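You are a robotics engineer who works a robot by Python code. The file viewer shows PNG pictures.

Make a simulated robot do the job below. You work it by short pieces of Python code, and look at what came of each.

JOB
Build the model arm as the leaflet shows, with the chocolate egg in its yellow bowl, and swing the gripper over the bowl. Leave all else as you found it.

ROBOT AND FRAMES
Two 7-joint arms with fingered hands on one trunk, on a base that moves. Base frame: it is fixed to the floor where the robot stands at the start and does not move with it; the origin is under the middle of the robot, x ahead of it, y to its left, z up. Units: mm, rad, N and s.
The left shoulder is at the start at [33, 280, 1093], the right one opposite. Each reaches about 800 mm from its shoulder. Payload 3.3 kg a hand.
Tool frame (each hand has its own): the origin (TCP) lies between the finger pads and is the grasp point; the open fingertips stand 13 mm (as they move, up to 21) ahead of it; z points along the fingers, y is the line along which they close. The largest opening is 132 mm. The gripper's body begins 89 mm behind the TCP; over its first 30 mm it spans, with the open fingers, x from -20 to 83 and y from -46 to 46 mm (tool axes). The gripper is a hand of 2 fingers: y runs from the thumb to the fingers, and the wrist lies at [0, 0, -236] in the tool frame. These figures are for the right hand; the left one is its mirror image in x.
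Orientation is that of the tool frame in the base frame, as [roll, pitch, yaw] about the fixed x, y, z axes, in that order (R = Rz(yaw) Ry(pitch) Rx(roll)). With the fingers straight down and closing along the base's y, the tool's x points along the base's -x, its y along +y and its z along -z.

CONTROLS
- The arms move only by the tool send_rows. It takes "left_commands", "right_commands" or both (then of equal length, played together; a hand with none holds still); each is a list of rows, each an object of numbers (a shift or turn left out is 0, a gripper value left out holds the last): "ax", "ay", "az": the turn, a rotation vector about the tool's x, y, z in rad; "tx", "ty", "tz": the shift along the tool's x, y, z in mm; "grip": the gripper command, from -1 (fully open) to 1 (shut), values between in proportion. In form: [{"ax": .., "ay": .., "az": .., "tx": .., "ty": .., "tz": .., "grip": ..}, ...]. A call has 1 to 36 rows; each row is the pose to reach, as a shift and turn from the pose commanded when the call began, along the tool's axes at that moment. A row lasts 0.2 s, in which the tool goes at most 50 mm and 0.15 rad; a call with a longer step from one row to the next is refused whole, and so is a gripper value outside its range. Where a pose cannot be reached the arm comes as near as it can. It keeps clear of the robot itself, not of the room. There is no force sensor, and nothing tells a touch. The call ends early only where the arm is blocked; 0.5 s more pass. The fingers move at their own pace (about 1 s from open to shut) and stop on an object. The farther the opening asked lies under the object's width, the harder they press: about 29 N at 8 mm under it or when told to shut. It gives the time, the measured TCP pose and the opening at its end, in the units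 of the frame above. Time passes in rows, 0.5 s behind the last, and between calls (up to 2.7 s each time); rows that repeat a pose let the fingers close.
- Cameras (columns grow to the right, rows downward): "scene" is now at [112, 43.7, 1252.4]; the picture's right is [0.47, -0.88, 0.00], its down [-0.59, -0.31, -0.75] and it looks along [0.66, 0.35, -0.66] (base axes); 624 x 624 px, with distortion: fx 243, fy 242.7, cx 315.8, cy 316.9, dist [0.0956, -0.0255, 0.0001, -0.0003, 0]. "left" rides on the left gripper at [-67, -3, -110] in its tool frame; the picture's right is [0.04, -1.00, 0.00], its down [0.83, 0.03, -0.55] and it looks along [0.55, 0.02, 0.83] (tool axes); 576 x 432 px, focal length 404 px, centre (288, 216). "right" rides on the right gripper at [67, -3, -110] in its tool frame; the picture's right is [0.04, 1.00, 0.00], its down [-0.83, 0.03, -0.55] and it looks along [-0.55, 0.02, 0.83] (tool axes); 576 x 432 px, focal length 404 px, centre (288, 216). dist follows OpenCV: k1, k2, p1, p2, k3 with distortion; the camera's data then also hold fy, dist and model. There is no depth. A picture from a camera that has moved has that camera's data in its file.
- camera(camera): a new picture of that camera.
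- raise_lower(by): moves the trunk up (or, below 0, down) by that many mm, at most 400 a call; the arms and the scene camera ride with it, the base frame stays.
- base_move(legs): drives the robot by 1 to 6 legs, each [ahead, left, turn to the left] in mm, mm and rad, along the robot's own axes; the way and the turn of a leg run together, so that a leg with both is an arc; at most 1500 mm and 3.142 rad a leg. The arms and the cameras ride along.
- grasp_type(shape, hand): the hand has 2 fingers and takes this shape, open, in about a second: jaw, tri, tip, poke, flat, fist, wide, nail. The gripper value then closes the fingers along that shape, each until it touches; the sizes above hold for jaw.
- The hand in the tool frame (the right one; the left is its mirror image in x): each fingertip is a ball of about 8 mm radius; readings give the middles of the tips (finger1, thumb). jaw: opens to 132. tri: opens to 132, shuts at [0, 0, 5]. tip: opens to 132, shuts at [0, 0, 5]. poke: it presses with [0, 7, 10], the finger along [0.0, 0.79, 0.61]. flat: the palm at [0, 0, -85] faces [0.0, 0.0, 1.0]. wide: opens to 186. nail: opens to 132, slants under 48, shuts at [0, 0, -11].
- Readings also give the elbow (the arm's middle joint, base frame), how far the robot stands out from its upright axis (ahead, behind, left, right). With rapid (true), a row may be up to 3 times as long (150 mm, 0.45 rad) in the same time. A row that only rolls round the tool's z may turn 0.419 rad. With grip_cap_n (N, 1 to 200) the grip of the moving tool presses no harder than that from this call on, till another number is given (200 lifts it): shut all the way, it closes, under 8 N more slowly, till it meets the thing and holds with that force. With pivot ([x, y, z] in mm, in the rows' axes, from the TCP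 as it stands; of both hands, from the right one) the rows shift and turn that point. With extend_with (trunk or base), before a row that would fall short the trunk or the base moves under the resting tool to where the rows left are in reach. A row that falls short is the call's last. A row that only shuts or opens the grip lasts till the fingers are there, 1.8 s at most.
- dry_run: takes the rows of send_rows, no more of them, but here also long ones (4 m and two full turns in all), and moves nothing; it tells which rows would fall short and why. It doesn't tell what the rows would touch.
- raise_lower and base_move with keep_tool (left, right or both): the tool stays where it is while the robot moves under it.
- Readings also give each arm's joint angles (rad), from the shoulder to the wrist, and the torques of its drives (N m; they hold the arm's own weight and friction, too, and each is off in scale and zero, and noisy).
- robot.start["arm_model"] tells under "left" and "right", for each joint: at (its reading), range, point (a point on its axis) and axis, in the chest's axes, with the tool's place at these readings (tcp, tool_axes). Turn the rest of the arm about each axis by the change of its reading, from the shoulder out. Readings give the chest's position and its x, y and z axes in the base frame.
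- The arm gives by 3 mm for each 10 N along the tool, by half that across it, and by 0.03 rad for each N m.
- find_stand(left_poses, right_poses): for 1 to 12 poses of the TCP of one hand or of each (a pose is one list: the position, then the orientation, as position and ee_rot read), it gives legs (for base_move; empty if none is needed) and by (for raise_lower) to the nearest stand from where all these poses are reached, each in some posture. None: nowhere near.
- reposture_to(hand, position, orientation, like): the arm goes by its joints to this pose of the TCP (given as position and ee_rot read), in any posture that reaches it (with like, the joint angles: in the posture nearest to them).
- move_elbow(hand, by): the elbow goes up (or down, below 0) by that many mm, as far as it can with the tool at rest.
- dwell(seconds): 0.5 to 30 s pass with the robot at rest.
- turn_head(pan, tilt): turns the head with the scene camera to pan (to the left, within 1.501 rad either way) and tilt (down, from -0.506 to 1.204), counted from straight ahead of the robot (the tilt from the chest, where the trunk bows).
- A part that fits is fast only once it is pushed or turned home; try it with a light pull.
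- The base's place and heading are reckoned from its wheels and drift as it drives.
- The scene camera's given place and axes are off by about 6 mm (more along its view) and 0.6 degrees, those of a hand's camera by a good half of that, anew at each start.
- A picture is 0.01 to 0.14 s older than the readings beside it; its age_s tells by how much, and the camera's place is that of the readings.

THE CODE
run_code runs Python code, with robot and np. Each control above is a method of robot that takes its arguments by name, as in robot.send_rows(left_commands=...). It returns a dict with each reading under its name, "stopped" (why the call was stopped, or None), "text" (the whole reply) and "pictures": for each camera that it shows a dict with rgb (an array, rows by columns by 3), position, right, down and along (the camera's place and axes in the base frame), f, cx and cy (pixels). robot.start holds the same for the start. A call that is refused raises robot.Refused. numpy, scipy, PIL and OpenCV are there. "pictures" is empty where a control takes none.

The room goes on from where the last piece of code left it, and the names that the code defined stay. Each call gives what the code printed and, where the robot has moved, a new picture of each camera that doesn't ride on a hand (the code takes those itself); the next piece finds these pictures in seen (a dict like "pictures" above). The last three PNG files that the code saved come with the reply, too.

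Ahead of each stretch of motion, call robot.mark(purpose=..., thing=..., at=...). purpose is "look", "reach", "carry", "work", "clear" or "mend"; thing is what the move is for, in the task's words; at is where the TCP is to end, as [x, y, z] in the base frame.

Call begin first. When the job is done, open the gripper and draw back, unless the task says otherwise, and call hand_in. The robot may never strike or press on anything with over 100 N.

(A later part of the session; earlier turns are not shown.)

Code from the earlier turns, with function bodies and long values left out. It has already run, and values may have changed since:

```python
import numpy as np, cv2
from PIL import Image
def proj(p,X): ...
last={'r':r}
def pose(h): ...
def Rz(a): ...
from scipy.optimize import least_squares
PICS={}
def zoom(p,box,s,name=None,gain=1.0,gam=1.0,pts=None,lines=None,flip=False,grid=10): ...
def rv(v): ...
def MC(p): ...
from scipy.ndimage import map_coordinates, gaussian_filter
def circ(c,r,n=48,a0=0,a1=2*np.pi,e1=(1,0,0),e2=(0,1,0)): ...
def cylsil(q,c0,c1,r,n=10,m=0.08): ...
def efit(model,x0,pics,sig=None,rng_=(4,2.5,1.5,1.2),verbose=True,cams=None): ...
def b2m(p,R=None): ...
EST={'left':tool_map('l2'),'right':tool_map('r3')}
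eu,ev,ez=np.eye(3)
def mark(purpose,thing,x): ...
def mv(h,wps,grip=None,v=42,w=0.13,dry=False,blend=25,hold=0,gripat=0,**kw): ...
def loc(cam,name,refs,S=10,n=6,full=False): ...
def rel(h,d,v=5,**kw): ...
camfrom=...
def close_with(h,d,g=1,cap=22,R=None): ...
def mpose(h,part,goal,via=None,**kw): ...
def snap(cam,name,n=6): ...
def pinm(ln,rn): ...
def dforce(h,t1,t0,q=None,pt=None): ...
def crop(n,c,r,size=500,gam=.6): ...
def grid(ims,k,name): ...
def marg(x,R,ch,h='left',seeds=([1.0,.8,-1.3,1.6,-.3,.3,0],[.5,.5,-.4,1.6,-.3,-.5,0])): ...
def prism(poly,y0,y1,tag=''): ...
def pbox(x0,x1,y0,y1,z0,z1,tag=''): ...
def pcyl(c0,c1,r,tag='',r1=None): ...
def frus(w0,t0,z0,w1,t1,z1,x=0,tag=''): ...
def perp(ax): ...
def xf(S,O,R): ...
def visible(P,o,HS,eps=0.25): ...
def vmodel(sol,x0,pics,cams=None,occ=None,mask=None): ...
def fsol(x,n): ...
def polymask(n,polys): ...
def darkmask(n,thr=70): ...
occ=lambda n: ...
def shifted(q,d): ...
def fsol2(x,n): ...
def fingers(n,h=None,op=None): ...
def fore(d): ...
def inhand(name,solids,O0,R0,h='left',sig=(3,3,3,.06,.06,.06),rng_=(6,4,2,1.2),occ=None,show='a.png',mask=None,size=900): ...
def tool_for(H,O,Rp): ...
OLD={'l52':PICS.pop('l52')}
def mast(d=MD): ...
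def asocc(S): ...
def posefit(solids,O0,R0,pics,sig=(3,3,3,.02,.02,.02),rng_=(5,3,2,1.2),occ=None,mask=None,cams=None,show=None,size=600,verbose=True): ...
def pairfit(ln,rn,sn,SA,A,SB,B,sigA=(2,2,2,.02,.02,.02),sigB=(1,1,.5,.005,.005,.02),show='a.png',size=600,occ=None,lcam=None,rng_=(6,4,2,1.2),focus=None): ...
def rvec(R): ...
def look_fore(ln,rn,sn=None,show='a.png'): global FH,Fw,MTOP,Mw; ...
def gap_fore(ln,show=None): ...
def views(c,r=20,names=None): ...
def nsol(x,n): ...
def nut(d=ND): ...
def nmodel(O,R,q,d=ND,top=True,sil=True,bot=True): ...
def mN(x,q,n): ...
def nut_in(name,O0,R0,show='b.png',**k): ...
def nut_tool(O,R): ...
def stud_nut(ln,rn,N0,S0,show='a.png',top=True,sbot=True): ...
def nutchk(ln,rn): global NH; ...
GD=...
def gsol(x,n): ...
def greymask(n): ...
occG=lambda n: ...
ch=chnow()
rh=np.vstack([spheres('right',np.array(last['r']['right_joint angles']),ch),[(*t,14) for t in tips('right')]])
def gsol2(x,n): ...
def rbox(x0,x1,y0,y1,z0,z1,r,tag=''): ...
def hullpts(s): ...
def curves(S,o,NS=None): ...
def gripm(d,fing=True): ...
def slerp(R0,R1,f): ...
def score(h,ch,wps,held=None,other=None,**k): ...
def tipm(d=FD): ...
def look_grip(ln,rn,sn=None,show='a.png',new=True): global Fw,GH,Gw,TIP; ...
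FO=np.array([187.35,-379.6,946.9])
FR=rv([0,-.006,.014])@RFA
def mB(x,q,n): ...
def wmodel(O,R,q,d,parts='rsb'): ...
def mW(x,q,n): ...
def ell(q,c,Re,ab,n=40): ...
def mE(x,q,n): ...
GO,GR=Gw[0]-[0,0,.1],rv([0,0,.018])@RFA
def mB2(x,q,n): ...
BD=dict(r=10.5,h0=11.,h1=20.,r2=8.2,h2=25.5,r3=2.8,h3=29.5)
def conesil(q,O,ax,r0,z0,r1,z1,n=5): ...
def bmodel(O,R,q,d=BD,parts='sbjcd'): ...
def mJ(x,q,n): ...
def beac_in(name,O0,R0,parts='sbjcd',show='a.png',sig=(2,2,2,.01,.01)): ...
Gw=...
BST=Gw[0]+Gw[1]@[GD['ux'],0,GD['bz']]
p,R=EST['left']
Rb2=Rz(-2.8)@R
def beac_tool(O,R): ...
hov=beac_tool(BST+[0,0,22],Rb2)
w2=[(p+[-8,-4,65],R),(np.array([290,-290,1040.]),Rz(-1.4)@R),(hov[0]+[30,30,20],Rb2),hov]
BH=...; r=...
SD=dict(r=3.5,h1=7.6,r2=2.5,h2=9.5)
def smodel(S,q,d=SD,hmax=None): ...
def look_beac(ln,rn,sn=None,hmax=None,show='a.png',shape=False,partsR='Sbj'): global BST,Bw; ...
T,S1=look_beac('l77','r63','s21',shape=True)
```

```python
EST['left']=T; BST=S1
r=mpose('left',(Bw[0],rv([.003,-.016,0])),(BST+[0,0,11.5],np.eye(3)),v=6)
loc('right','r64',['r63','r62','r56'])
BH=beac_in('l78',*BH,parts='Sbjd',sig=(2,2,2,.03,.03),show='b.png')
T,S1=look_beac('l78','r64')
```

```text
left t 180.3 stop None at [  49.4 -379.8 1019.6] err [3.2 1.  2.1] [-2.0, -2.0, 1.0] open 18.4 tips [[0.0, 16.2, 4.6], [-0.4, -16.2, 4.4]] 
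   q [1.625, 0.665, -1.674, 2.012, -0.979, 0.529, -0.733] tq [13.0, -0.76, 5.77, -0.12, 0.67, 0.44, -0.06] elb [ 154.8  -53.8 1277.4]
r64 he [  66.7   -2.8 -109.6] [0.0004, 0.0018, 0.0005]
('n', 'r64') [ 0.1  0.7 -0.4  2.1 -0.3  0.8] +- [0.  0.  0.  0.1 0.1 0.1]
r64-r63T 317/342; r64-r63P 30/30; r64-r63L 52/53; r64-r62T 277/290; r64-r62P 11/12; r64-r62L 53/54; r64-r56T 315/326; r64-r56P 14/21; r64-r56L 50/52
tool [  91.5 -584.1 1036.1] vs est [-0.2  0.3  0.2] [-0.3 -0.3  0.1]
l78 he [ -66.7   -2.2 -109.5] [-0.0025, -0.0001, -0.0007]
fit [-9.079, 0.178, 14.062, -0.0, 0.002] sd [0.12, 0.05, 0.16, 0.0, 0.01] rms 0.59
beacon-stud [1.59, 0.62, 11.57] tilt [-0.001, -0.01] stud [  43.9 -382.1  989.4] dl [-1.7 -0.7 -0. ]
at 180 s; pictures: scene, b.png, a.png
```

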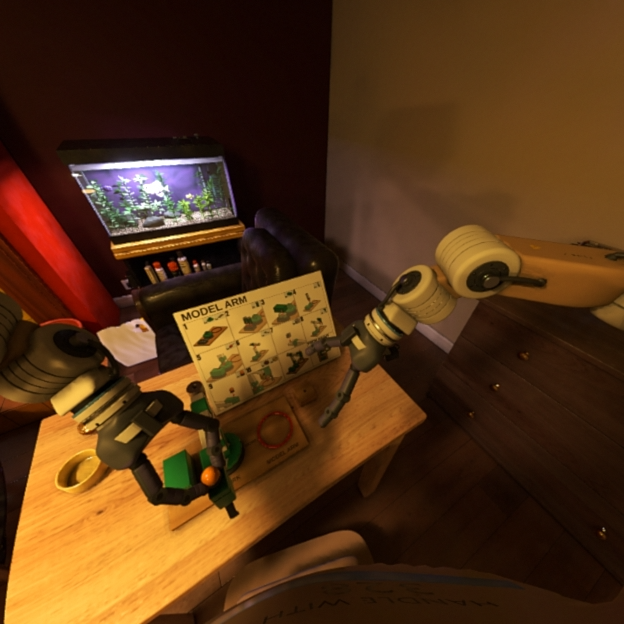

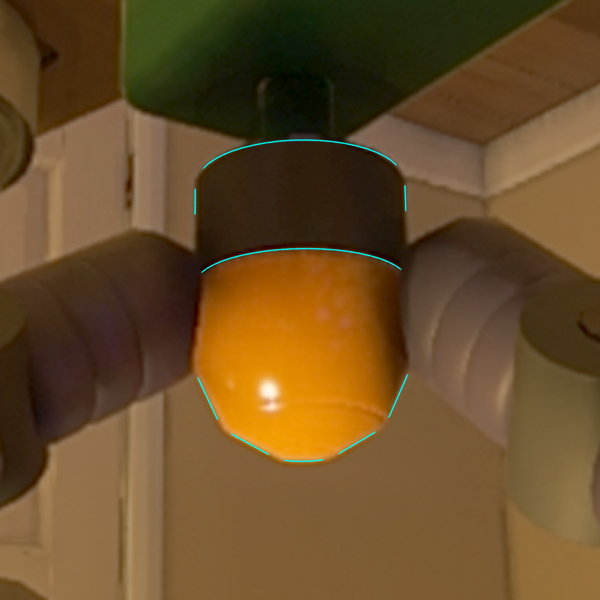

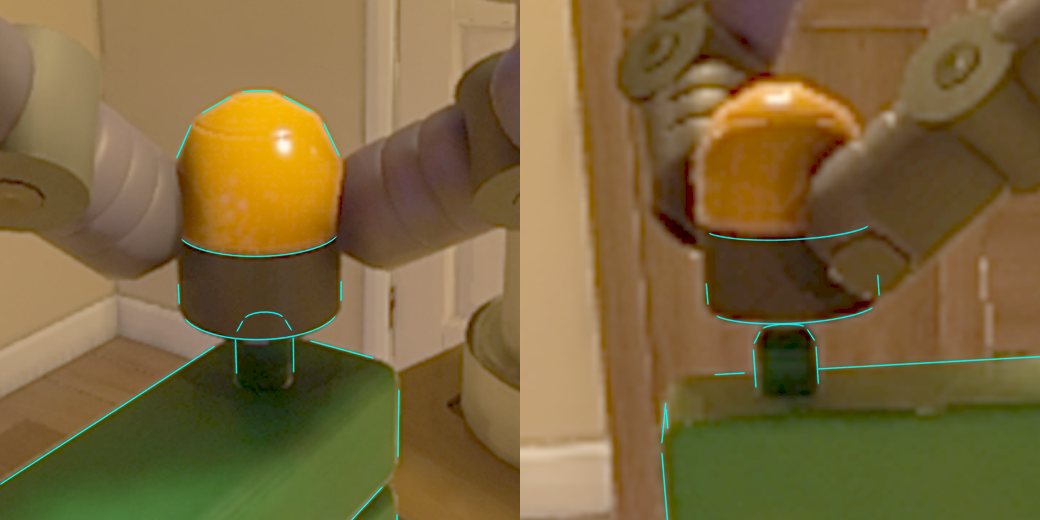

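```python
EST['left']=T; BST=S1; t78=last['r']['left_joint torques']
r=mpose('left',(Bw[0],rv([0,-.005,0])),(BST+[0,0,3.5],np.eye(3)),via=[(BST+[-.2,-.1,10.3],np.eye(3))],v=3,blend=.5); CMD=EST['left']
print(dforce('left',r['left_joint torques'],t78))
loc('right','r65',['r64','r62','r56'])
BH=beac_in('l79',*BH,parts='Sbjd',sig=(2,2,2,.03,.03),show='b.png')
T,S1=look_beac('l79','r65',hmax=0)
```

```text
left t 181.3 stop None at [  47.4 -379.2 1009.5] err [1.  1.5 0.1] [-0.0, -5.0, -0.0] open 18.3 tips [[0.0, 16.2, 4.6], [-0.4, -16.2, 4.4]] 
   q [1.604, 0.665, -1.686, 2.009, -0.972, 0.51, -0.75] tq [11.7, -0.23, 5.63, 0.2, 0.54, 0.29, -0.07] elb [ 156.   -52.9 1272.1]
(array([-0.6, -0.4, -1.8]), array([-0.8,  0.7,  0.3,  0.2,  0. , -0.1, -0. ]))
r65 he [  66.7   -2.8 -109.6] [0.0003, 0.0016, 0.0006]
('n', 'r65') [ 0.1  0.7 -0.4  2.2 -0.3  0.7] +- [0.  0.  0.  0.1 0.1 0.1]
r65-r64T 332/351; r65-r64P 30/30; r65-r64L 51/52; r65-r62T 270/288; r65-r62P 10/11; r65-r62L 51/53; r65-r56T 294/316; r65-r56P 15/21; r65-r56L 47/52
tool [  91.5 -584.4 1036. ] vs est [ 0.  -0.3 -0.1] [ 0.3  0.1 -0.1]
l79 he [ -66.4   -3.2 -109.7] [-0.002, 0.0003, -0.0009]
fit [-9.012, 0.109, 14.065, 0.002, -0.01] sd [0.14, 0.05, 0.18, 0.0, 0.01] rms 0.51
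beacon-stud [0.23, 0.87, 2.34] tilt [-0.003, -0.007] stud [  43.8 -381.7  989.2] dl [ 0.4 -1.   1.5]
at 181 s; pictures: scene, b.png, a.png
```

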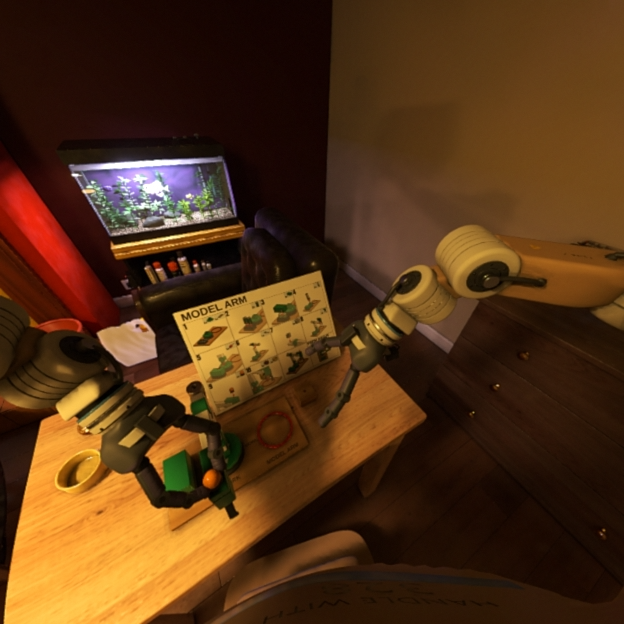

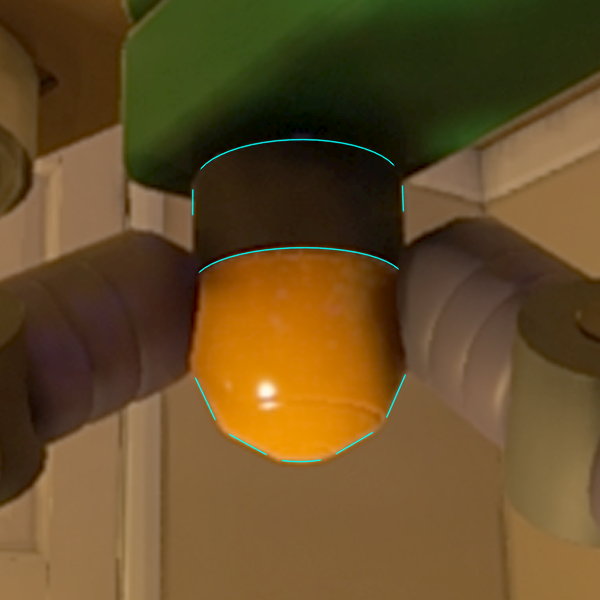

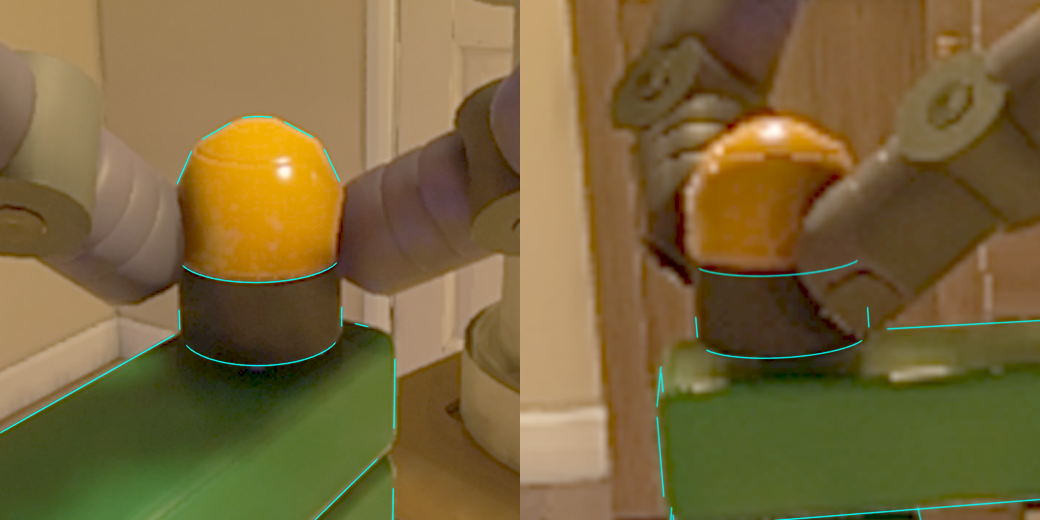

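```python
EST['left']=CMD; t79=last['r']['left_joint torques']
mark('work','beacon (press home on the stud)',T[0]-[0,0,2.4])
r=rel('left',[0,-.3,-6.2],v=3); CMD=EST['left']; print(dforce('left',r['left_joint torques'],t78))
EST['left']=(T[0]-[0,0,3],T[1])
loc('right','r66',['r64','r62','r56'])
BH=beac_in('l80',*BH,parts='Sbjd',sig=(2,2,2,.03,.03),show='b.png')
T,S1=look_beac('l80','r66',hmax=0)
```

```text
left t 182.3 stop None at [  46.6 -380.7 1006.8] err [0.3 0.3 3.6] [-4.0, -4.0, -1.0] open 18.4 tips [[-0.9, 15.6, 5.0], [-0.4, -16.2, 4.4]] 
   q [1.595, 0.661, -1.689, 2.005, -0.969, 0.503, -0.759] tq [9.4, 0.2, 3.34, 0.37, -0.6, -0.41, 0.0] elb [ 154.7  -55.5 1266.3]
(array([-1.1,  0.3, -9.4]), array([-1.1,  1.2,  0.4,  0.3,  0. , -0.1,  0.1]))
r66 he [  66.6   -2.7 -109.6] [0.0007, 0.0014, 0.0004]
('n', 'r66') [ 0.1  0.6 -0.3  2.1 -0.3  0.6] +- [0.  0.  0.  0.1 0.1 0.1]
r66-r64T 340/356; r66-r64P 30/30; r66-r64L 50/52; r66-r62T 274/289; r66-r62P 9/10; r66-r62L 52/53; r66-r56T 303/317; r66-r56P 15/18; r66-r56L 47/51
tool [  91.1 -584.5 1036.2] vs est [-0.4 -0.1  0.2] [-0.2 -0.5 -0.2]
l80 he [ -66.1   -2.  -109.5] [-0.0015, -0.0025, -0.0004]
fit [-9.03, 0.248, 12.922, -0.022, 0.041] sd [0.15, 0.06, 0.2, 0.0, 0.01] rms 0.58
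beacon-stud [0.39, 0.57, 0.25] tilt [0.032, -0.046] stud [  43.5 -381.9  988.7] dl [0.8 1.  0.3]
at 182 s; pictures: scene, b.png, a.png
```

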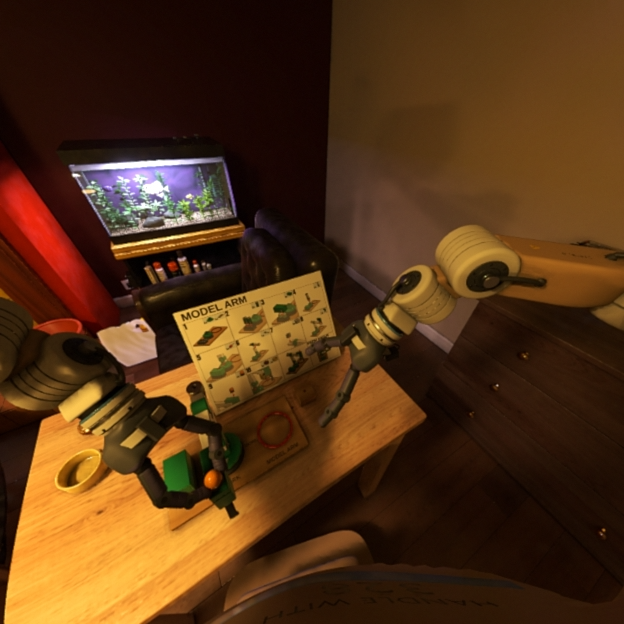

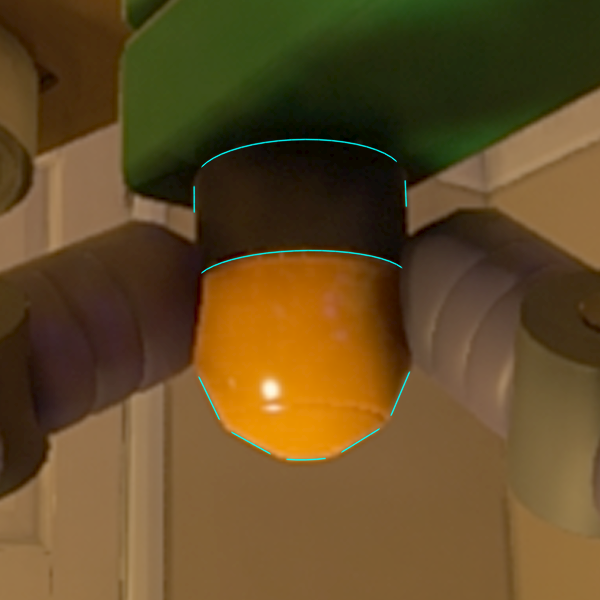

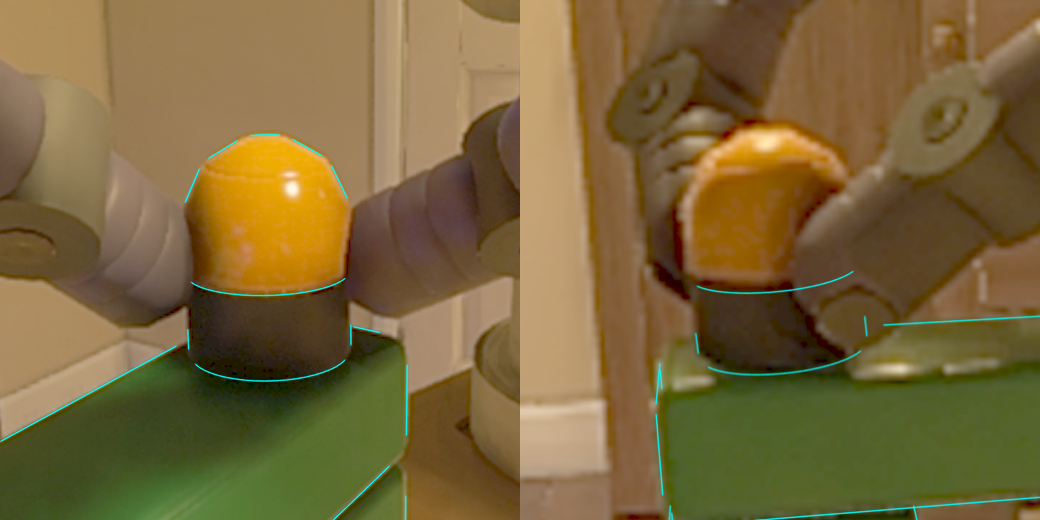

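```python
EST['left']=CMD
mark('work','beacon (light pull to check it holds)',T[0]+[0,0,1])
r=rel('left',[0,0,6.3],v=4); CMD=EST['left']; print(dforce('left',r['left_joint torques'],t78))
EST['left']=(T[0]+[0,0,2],T[1])
loc('right','r67',['r64','r62','r56'])
BH=beac_in('l81',*BH,parts='Sbjd',sig=(2,2,2,.03,.03),show='b.png')
T,S1=look_beac('l81','r67',hmax=0)
```

```text
left t 183.3 stop None at [  46.8 -379.4 1010.2] err [0.4 1.6 0.7] [-1.0, -8.0, 3.0] open 18.2 tips [[-0.9, 15.6, 5.0], [-0.4, -16.2, 4.4]] 
   q [1.604, 0.667, -1.681, 2.018, -0.974, 0.506, -0.744] tq [12.56, -0.12, 6.03, 0.37, 0.59, 0.87, -0.09] elb [ 154.   -52.  1269.3]
(array([-0.7,  1.5,  1.8]), array([-0.6,  0.6,  0.2,  0.1,  0. , -0. , -0. ]))
r67 he [  66.7   -2.7 -109.7] [0.0007, 0.0017, 0.0003]
('n', 'r67') [ 0.2  0.6 -0.4  2.1 -0.1  0.5] +- [0.  0.  0.  0.1 0.1 0.1]
r67-r64T 337/354; r67-r64P 29/30; r67-r64L 53/53; r67-r62T 275/291; r67-r62P 11/12; r67-r62L 53/54; r67-r56T 294/314; r67-r56P 15/21; r67-r56L 50/52
tool [  91.4 -584.2 1036.3] vs est [0.3 0.3 0. ] [-0.2  0.2  0. ]
l81 he [ -65.9   -2.4 -110.7] [-0.003, -0.0002, -0.0003]
fit [-9.634, -0.381, 13.571, 0.013, -0.003] sd [0.14, 0.05, 0.18, 0.0, 0.01] rms 0.61
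beacon-stud [0.24, 0.9, 3.4] tilt [0.017, -0.044] stud [  43.6 -381.6  989.1] dl [ 0.2 -1.2 -2.4]
at 183 s; pictures: scene, b.png, a.png
```

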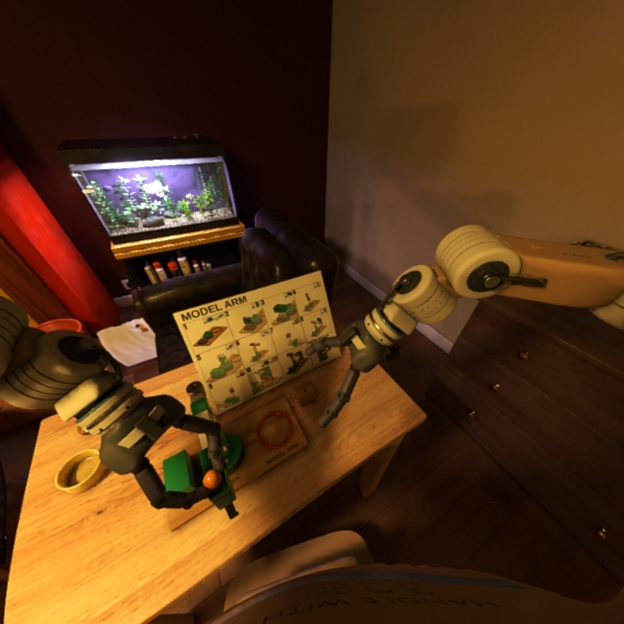

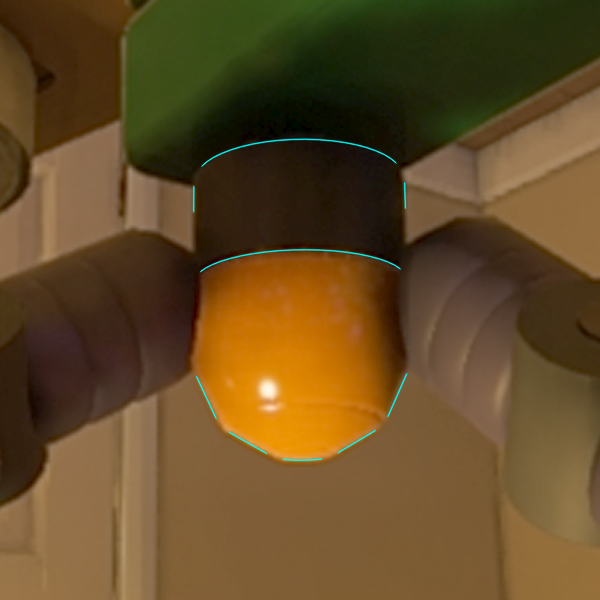

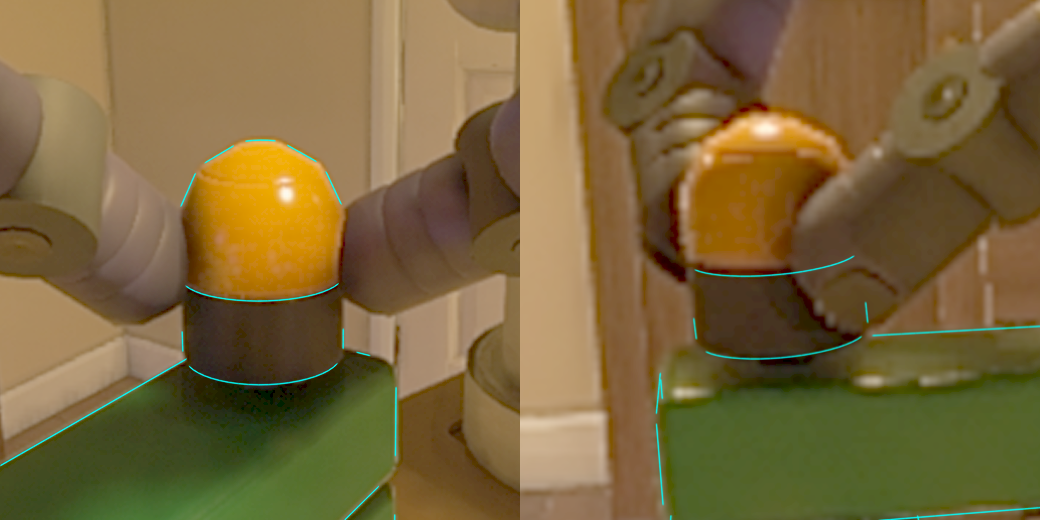

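```python
EST['left']=T
mark('work','beacon (press home on the stud)',T[0]-[0,0,3.4])
r=mpose('left',(Bw[0],rv([.018,-.038,0])),(np.array([S1[0],S1[1]+.3,S1[2]-6.5]),np.eye(3)),via=[(np.array([S1[0],S1[1]+.3,S1[2]+.8]),np.eye(3))],v=3,blend=.5,grip=1,grip_cap_n=20); CMD=EST['left']; print(dforce('left',r['left_joint torques'],t78))
EST['left']=(CMD[0]+[0,0,5],CMD[1])
loc('right','r68',['r64','r62','r56'])
BH=beac_in('l82',*BH,parts='Sbjd',sig=(2,2,2,.03,.03),show='b.png')
T,S1=look_beac('l82','r68',hmax=0)
grid([crop(n,np.array([120,-380,880.]),150,700) for n in ('r67','r68')],2,'c.png')
```

```text
left t 184.6 stop None at [  46.2 -381.8 1006.5] err [ 0.9 -2.   7.5] [-4.0, 3.0, -9.0] open 18.7 tips [[0.6, 16.4, 4.2], [-0.4, -16.2, 4.4]] 
   q [1.573, 0.665, -1.691, 1.969, -0.956, 0.539, -0.792] tq [8.14, 0.26, 0.96, -0.12, -1.57, -1.48, -0.07] elb [ 153.2  -55.1 1265.7]
(array([ -0.5,   0.4, -16.9]), array([-0.8,  1.1,  0.2,  0.3,  0.1, -0.1, -0. ]))
r68 he [  66.6   -2.8 -109.7] [0.0003, 0.0014, 0.0004]
('n', 'r68') [ 0.1  0.6 -0.4  2.1 -0.3  0.6] +- [0.  0.  0.  0.1 0.1 0.1]
r68-r64T 334/349; r68-r64P 28/30; r68-r64L 53/54; r68-r62T 265/290; r68-r62P 9/9; r68-r62L 54/55; r68-r56T 297/320; r68-r56P 13/16; r68-r56L 50/52
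tool [  91.2 -584.4 1036.1] vs est [-0.3 -0.2 -0.2] [0.3 0.1 0.3]
l82 he [ -68.    -2.6 -109.5] [0.0015, 0.0001, -0.001]
fit [-9.328, 0.101, 11.622, -0.029, 0.05] sd [0.14, 0.06, 0.19, 0.0, 0.01] rms 0.8
beacon-stud [0.63, 0.88, 0.49] tilt [0.043, -0.043] stud [  43.5 -383.1  988.7] dl [-0.   1.8  0. ]
at 185 s; pictures: scene, b.png, a.png, c.png
```

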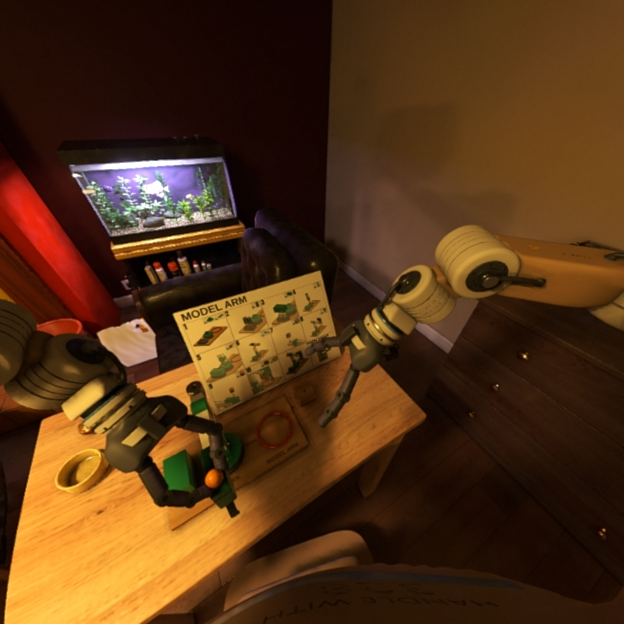

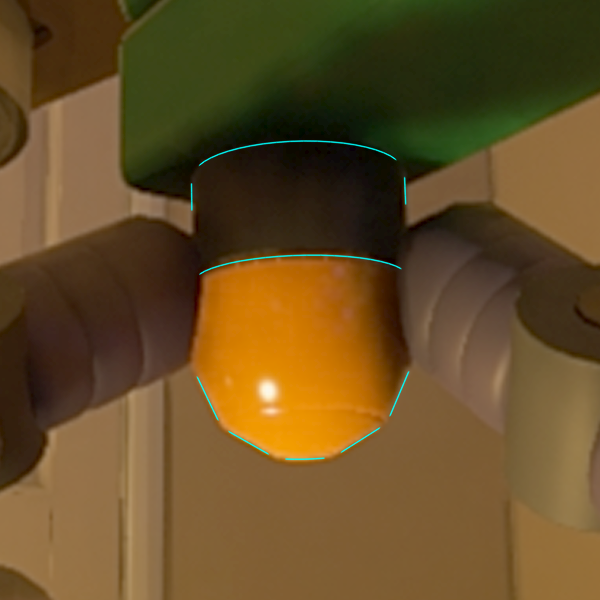

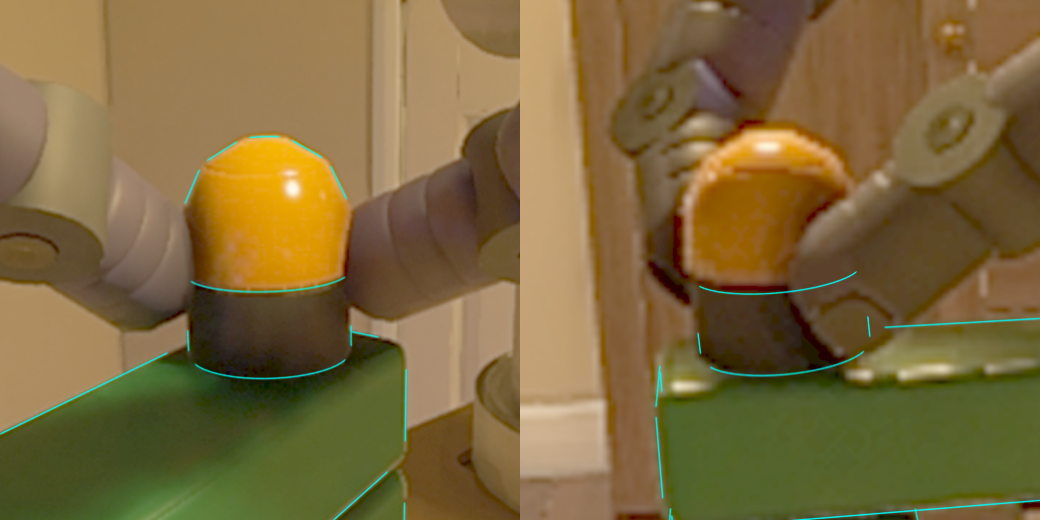

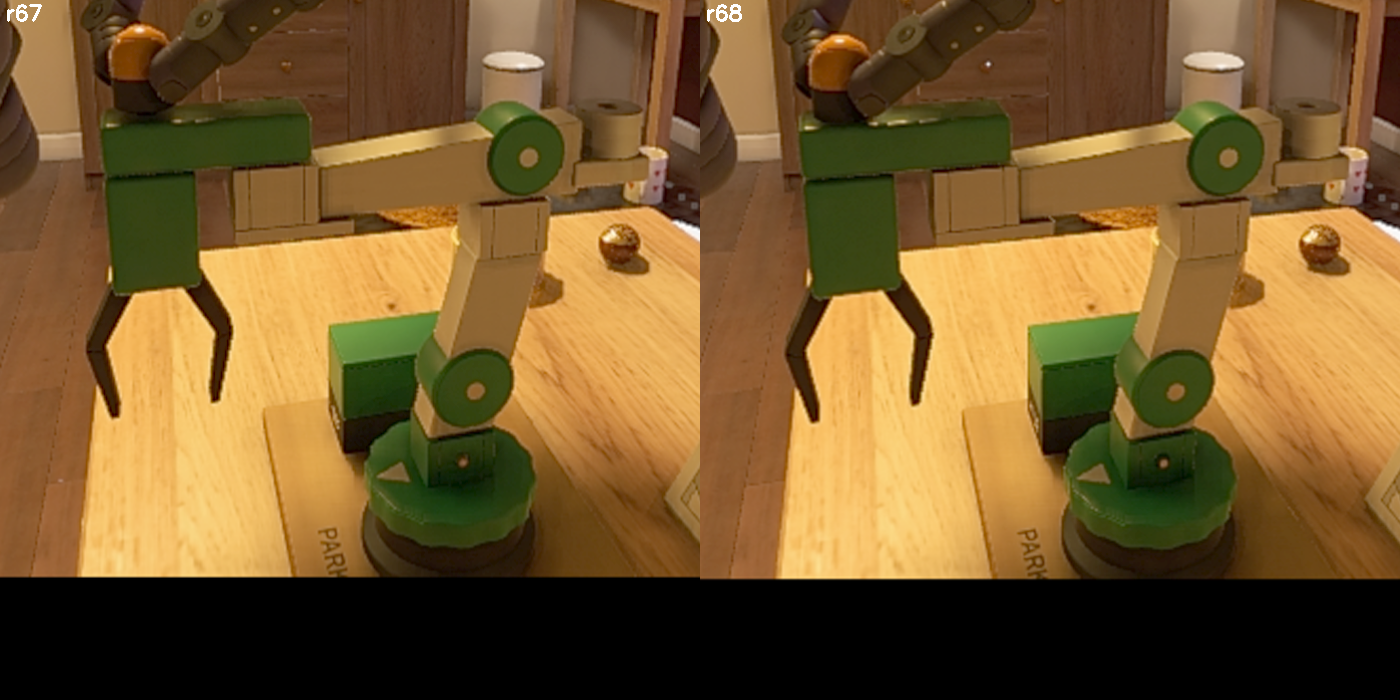

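```python
EST['left']=CMD; print(CMD[0],T[0])
mark('work','beacon (light pull to check it holds)',T[0]+[0,0,1])
r=rel('left',[0,0,9.3],v=4); CMD=EST['left']; print(dforce('left',r['left_joint torques'],t78))
EST['left']=(T[0]+[0,0,2],T[1])
loc('right','r69',['r64','r62','r56'])
BH=beac_in('l83',*BH,parts='Sbjd',sig=(2,2,2,.03,.03),show='b.png')
T,S1=look_beac('l83','r69',hmax=0)
```

```text
[  45.3 -379.8  999. ] [  45.4 -381.6 1004. ]
left t 185.6 stop None at [  47.5 -380.7 1008.2] err [ 2.2 -0.8 -0.1] [5.0, -0.0, -4.0] open 18.0 tips [[0.6, 16.4, 4.2], [-0.4, -16.2, 4.4]] 
   q [1.581, 0.668, -1.684, 1.979, -0.967, 0.541, -0.777] tq [13.01, -0.22, 6.7, 0.35, 0.89, 0.9, 0.02] elb [ 153.8  -56.8 1268.1]
(array([-0.4,  0.8,  3.2]), array([-0.6,  0.5,  0.2,  0.1, -0. , -0. ,  0.1]))
r69 he [  66.6   -2.6 -109.6] [0.0024, 0.0016, 0.0008]
('n', 'r69') [ 0.1  0.6 -0.5  2.3 -0.3  0.8] +- [0.  0.  0.  0.1 0.1 0.1]
r69-r64T 314/339; r69-r64P 30/30; r69-r64L 50/52; r69-r62T 256/285; r69-r62P 10/11; r69-r62L 50/52; r69-r56T 287/308; r69-r56P 16/21; r69-r56L 47/51
tool [  91.7 -584.5 1036. ] vs est [ 0.5 -0.1 -0.1] [ 0.2  0.2 -0.2]
l83 he [ -67.    -2.5 -109.6] [-0.0006, 0.0002, -0.001]
fit [-10.319, -0.25, 12.734, 0.001, 0.008] sd [0.15, 0.05, 0.2, 0.0, 0.01] rms 0.71
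beacon-stud [0.48, 0.64, 0.14] tilt [0.06, -0.063] stud [  44.  -381.4  989.2] dl [-0.2 -1.6  0.2]
at 186 s; pictures: scene, b.png, a.png
```

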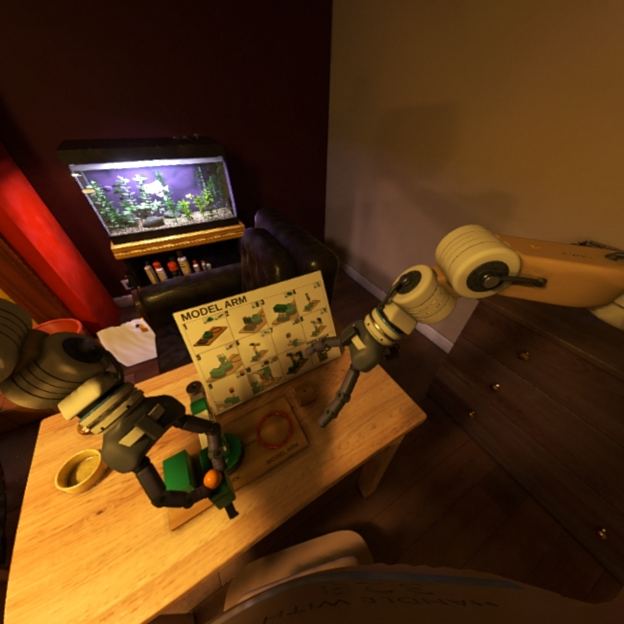

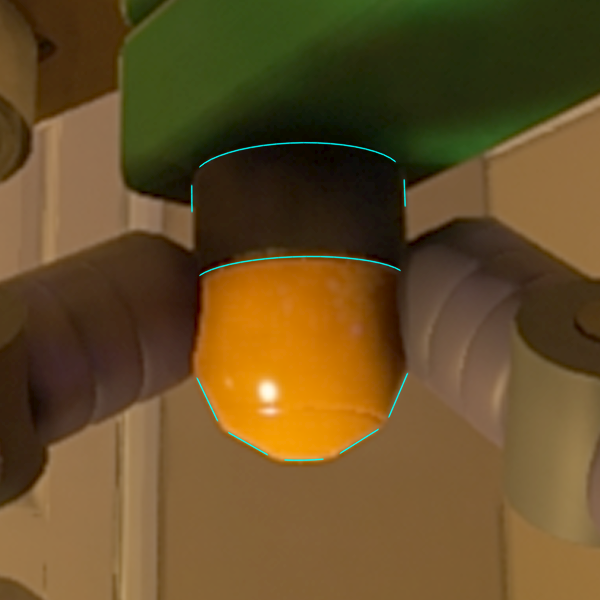

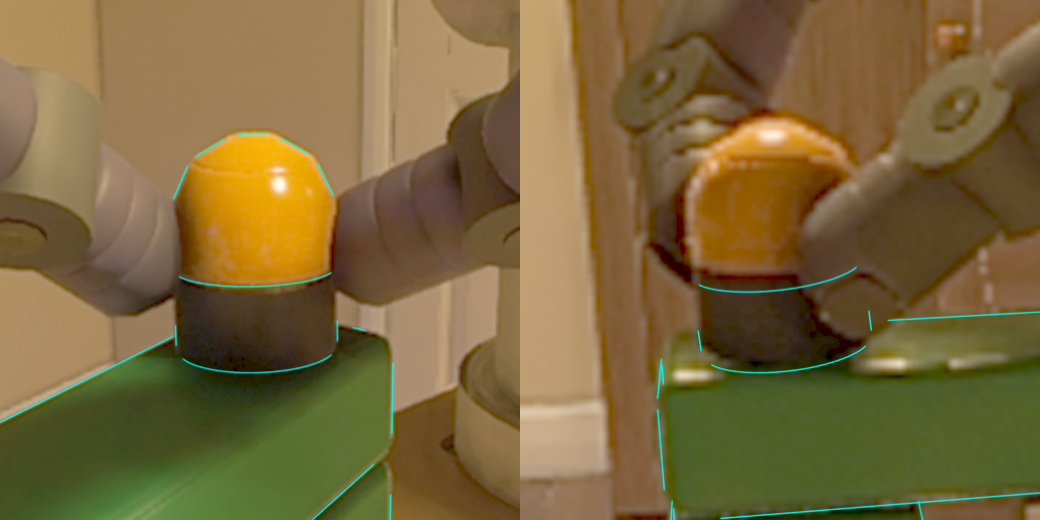

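```python
f=BST+[0,0,12]
A=[crop(n,f,24,300,.4) for n in ('r65','r66','r67','r68','r69')]
B=[cv2.resize(zoom(OLD[n],(230,95,370,250),2.2,gam=.35,flip=True),(300,332)) for n in ('l79','l80','l81','l82','l83')]
Image.fromarray(np.vstack([np.hstack(A),np.hstack(B)])).save('a.png')
def track(a,b,box,mask=None):
    x0,y0,x1,y1=box; ia=np.sqrt(a.astype(np.float32)+4); ib=np.sqrt(b.astype(np.float32)+4); Y,X=np.mgrid[y0:y1,x0:x1].astype(np.float32)
    ta=ia[y0:y1,x0:x1]; ta=(ta-ta.mean((0,1)))
    def e(d):
        tb=np.stack([map_coordinates(ib[...,c],[Y+d[1],X+d[0]],order=3) for c in range(3)],-1); tb=tb-tb.mean((0,1)); return (tb/tb.std()-ta/ta.std()).ravel()
    bst=min(((np.square(e([i,j])).sum(),i,j) for i in range(-4,5,2) for j in range(-8,9,2)))
    return least_squares(e,np.array(bst[1:],float),diff_step=None,x_scale=1,jac='3-point').x
q=MC('r65'); ct=proj(q,BST+[0,0,29]).round().astype(int); cb=proj(q,BST+[0,-14,-19]).round().astype(int); print(ct,cb)
for n in ('r66','r67','r68','r69'):
    d1=track(PICS['r65']['rgb'],PICS[n]['rgb'],(ct[0]-9,ct[1]-9,ct[0]+7,ct[1]+8)); d2=track(PICS['r65']['rgb'],PICS[n]['rgb'],(cb[0]-40,cb[1]-10,cb[0]+28,cb[1]+12))
    print(n,'dome - bridge (mm; +u, +z)',np.round((d1-d2)*[-.76,.78],2).tolist(),'bridge',np.round(d2*[-.76,.78],2).tolist())
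```

```text
[429 256] [425 189]
r66 dome - bridge (mm; +u, +z) [-0.39, -2.23] bridge [0.07, -0.45]
r67 dome - bridge (mm; +u, +z) [-0.88, 0.89] bridge [-0.01, -0.2]
r68 dome - bridge (mm; +u, +z) [-0.5, -1.99] bridge [0.28, -0.91]
r69 dome - bridge (mm; +u, +z) [-0.06, -1.88] bridge [0.01, 0.27]
at 186 s; pictures: a.png
```

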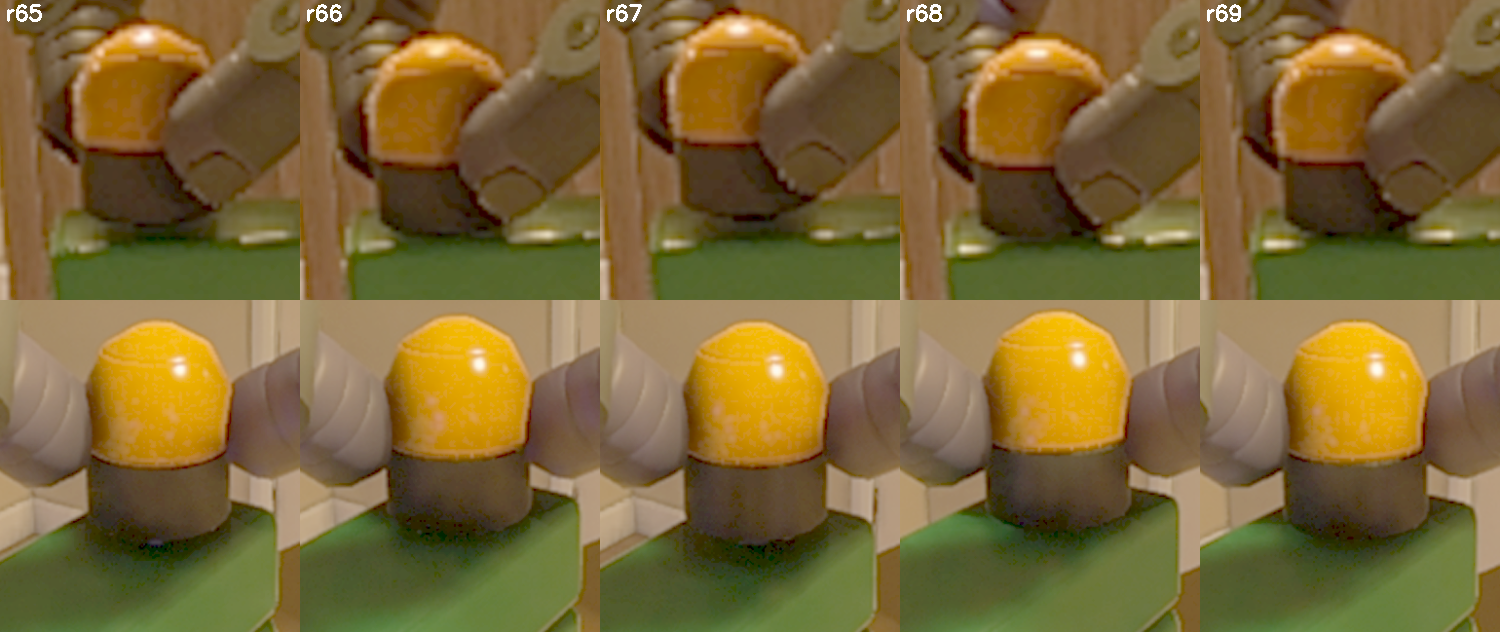

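```python
EST['left']=CMD
r=rel('left',[0,0,2.2],v=4); CMD=EST['left']; print(dforce('left',r['left_joint torques'],t78))
loc('right','r70',['r64','r62','r56']); snap('left','l84'); OLD['l84']=PICS.pop('l84')
def trk(n):
    d1=track(PICS['r65']['rgb'],PICS[n]['rgb'],(ct[0]-9,ct[1]-9,ct[0]+7,ct[1]+8)); d2=track(PICS['r65']['rgb'],PICS[n]['rgb'],(cb[0]-40,cb[1]-10,cb[0]+28,cb[1]+12))
    print(n,'dome - bridge (mm; +u, +z)',np.round((d1-d2)*[-.76,.78],2).tolist(),'bridge',np.round(d2*[-.76,.78],2).tolist())
trk('r70')
A=[crop(n,f,24,450,.4) for n in ('r68','r69','r70')]
B=[cv2.resize(zoom(OLD[n],(230,95,370,250),3.2,gam=.35,flip=True),(450,498)) for n in ('l82','l83','l84')]
Image.fromarray(np.vstack([np.hstack(A),np.hstack(B)])).save('a.png')
```

```text
left t 186.0 stop None at [  46.7 -379.2 1011.4] err [1.4 0.6 0.9] [2.0, 1.0, -3.0] open 18.0 tips [[0.6, 16.4, 4.2], [-0.4, -16.2, 4.4]] 
   q [1.587, 0.672, -1.679, 1.986, -0.969, 0.545, -0.771] tq [12.74, 0.13, 5.87, 0.5, 0.57, 0.77, -0.05] elb [ 152.6  -52.2 1267.1]
(array([-0.5,  1.5,  1.6]), array([-0.4,  0.8,  0.1,  0.2,  0.1, -0.1,  0. ]))
r70 he [  66.7   -2.7 -109.6] [0.0006, 0.0017, 0.0004]
('n', 'r70') [ 0.1  0.7 -0.3  2.  -0.2  0.5] +- [0.  0.  0.  0.1 0.1 0.1]
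r70-r64T 327/347; r70-r64P 30/30; r70-r64L 53/53; r70-r62T 268/294; r70-r62P 10/11; r70-r62L 52/53; r70-r56T 287/309; r70-r56P 15/21; r70-r56L 49/50
tool [  91.5 -584.2 1036.3] vs est [-0.1  0.3  0.4] [-0.5 -0.2 -0.1]
l84 he [ -66.9   -3.4 -108.9] [-0.0021, 0.0003, -0.0001]
r70 dome - bridge (mm; +u, +z) [-0.25, 1.72] bridge [-0.17, -0.33]
at 186 s; pictures: scene, a.png
```

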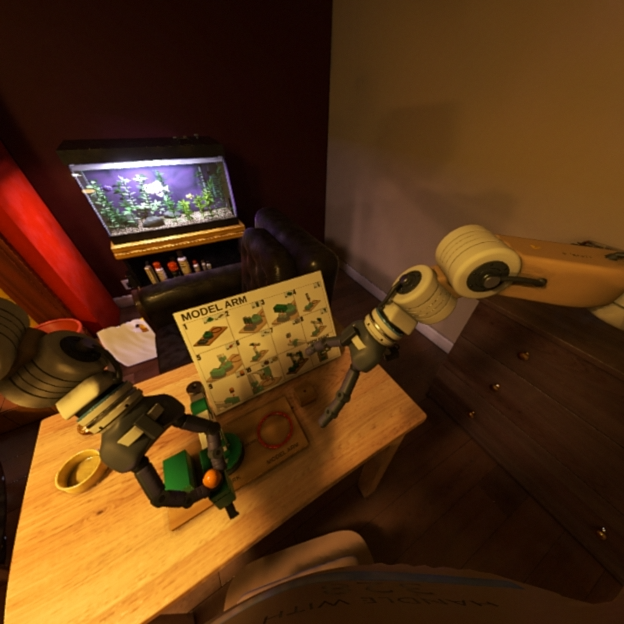

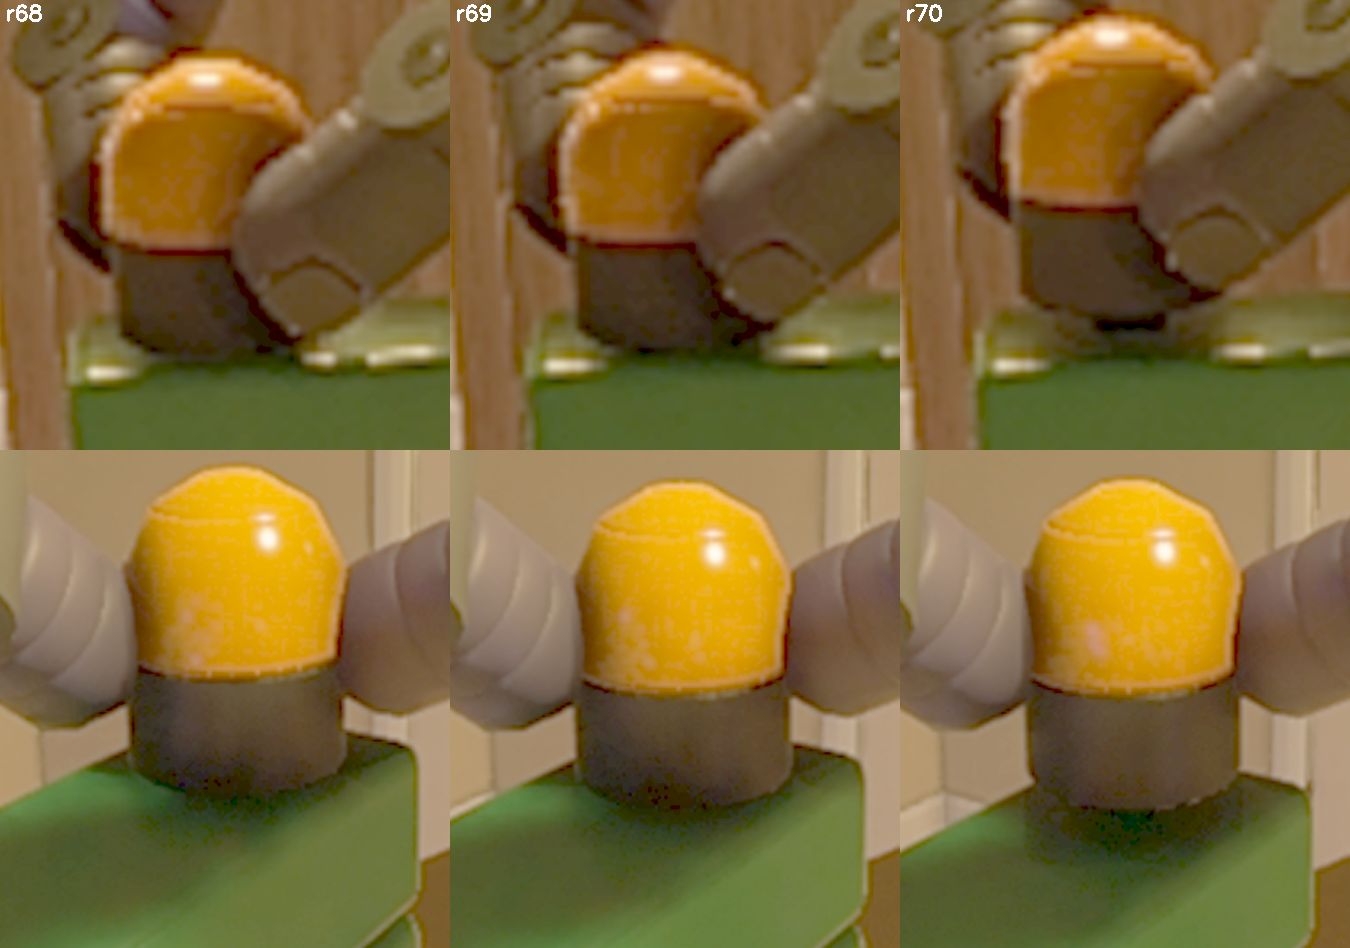

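```python
EST['left']=CMD
mark('mend','beacon (press home again)',CMD[0]-[0,0,4.5])
r=rel('left',[0,0,-11],v=4); CMD=EST['left']; print(dforce('left',r['left_joint torques'],t78))
loc('right','r71',['r64','r62','r56']); snap('left','l85'); OLD['l85']=PICS.pop('l85'); trk('r71')
A=[crop(n,f,24,450,.4) for n in ('r68','r69','r71')]
B=[cv2.resize(zoom(OLD[n],(230,95,370,250),3.2,gam=.35,flip=True),(450,498)) for n in ('l82','l83','l85')]
Image.fromarray(np.vstack([np.hstack(A),np.hstack(B)])).save('a.png')
```

```text
left t 187.0 stop None at [  47.7 -380.  1006.1] err [ 2.4 -0.2  6.6] [-2.0, 3.0, -8.0] open 18.5 tips [[0.6, 16.4, 4.2], [-0.4, -16.2, 4.4]] 
   q [1.6, 0.668, -1.721, 1.974, -0.934, 0.552, -0.782] tq [8.94, 0.44, 1.87, -1.09, -1.29, -1.28, -0.07] elb [ 153.5  -55.8 1266.5]
(array([  1.2,   0.9, -13.9]), array([-1.1,  0.8,  0.2, -0.2,  0.1,  0.1, -0. ]))
r71 he [  67.8   -2.6 -108.4] [0.0008, 0.0013, 0.0002]
('n', 'r71') [ 0.1  0.6 -0.4  2.  -0.2  0.5] +- [0.  0.  0.  0.1 0.1 0.1]
r71-r64T 345/352; r71-r64P 30/30; r71-r64L 52/53; r71-r62T 265/289; r71-r62P 9/9; r71-r62L 52/53; r71-r56T 302/323; r71-r56P 13/18; r71-r56L 50/51
tool [  91.  -584.4 1036.3] vs est [-0.6 -0.3 -0. ] [ 0.2 -0.4  0. ]
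l85 he [ -66.4   -2.5 -109.4] [0.0016, 0.002, -0.0001]
r71 dome - bridge (mm; +u, +z) [-0.17, -2.27] bridge [0.21, -0.6]
at 187 s; pictures: scene, a.png
```

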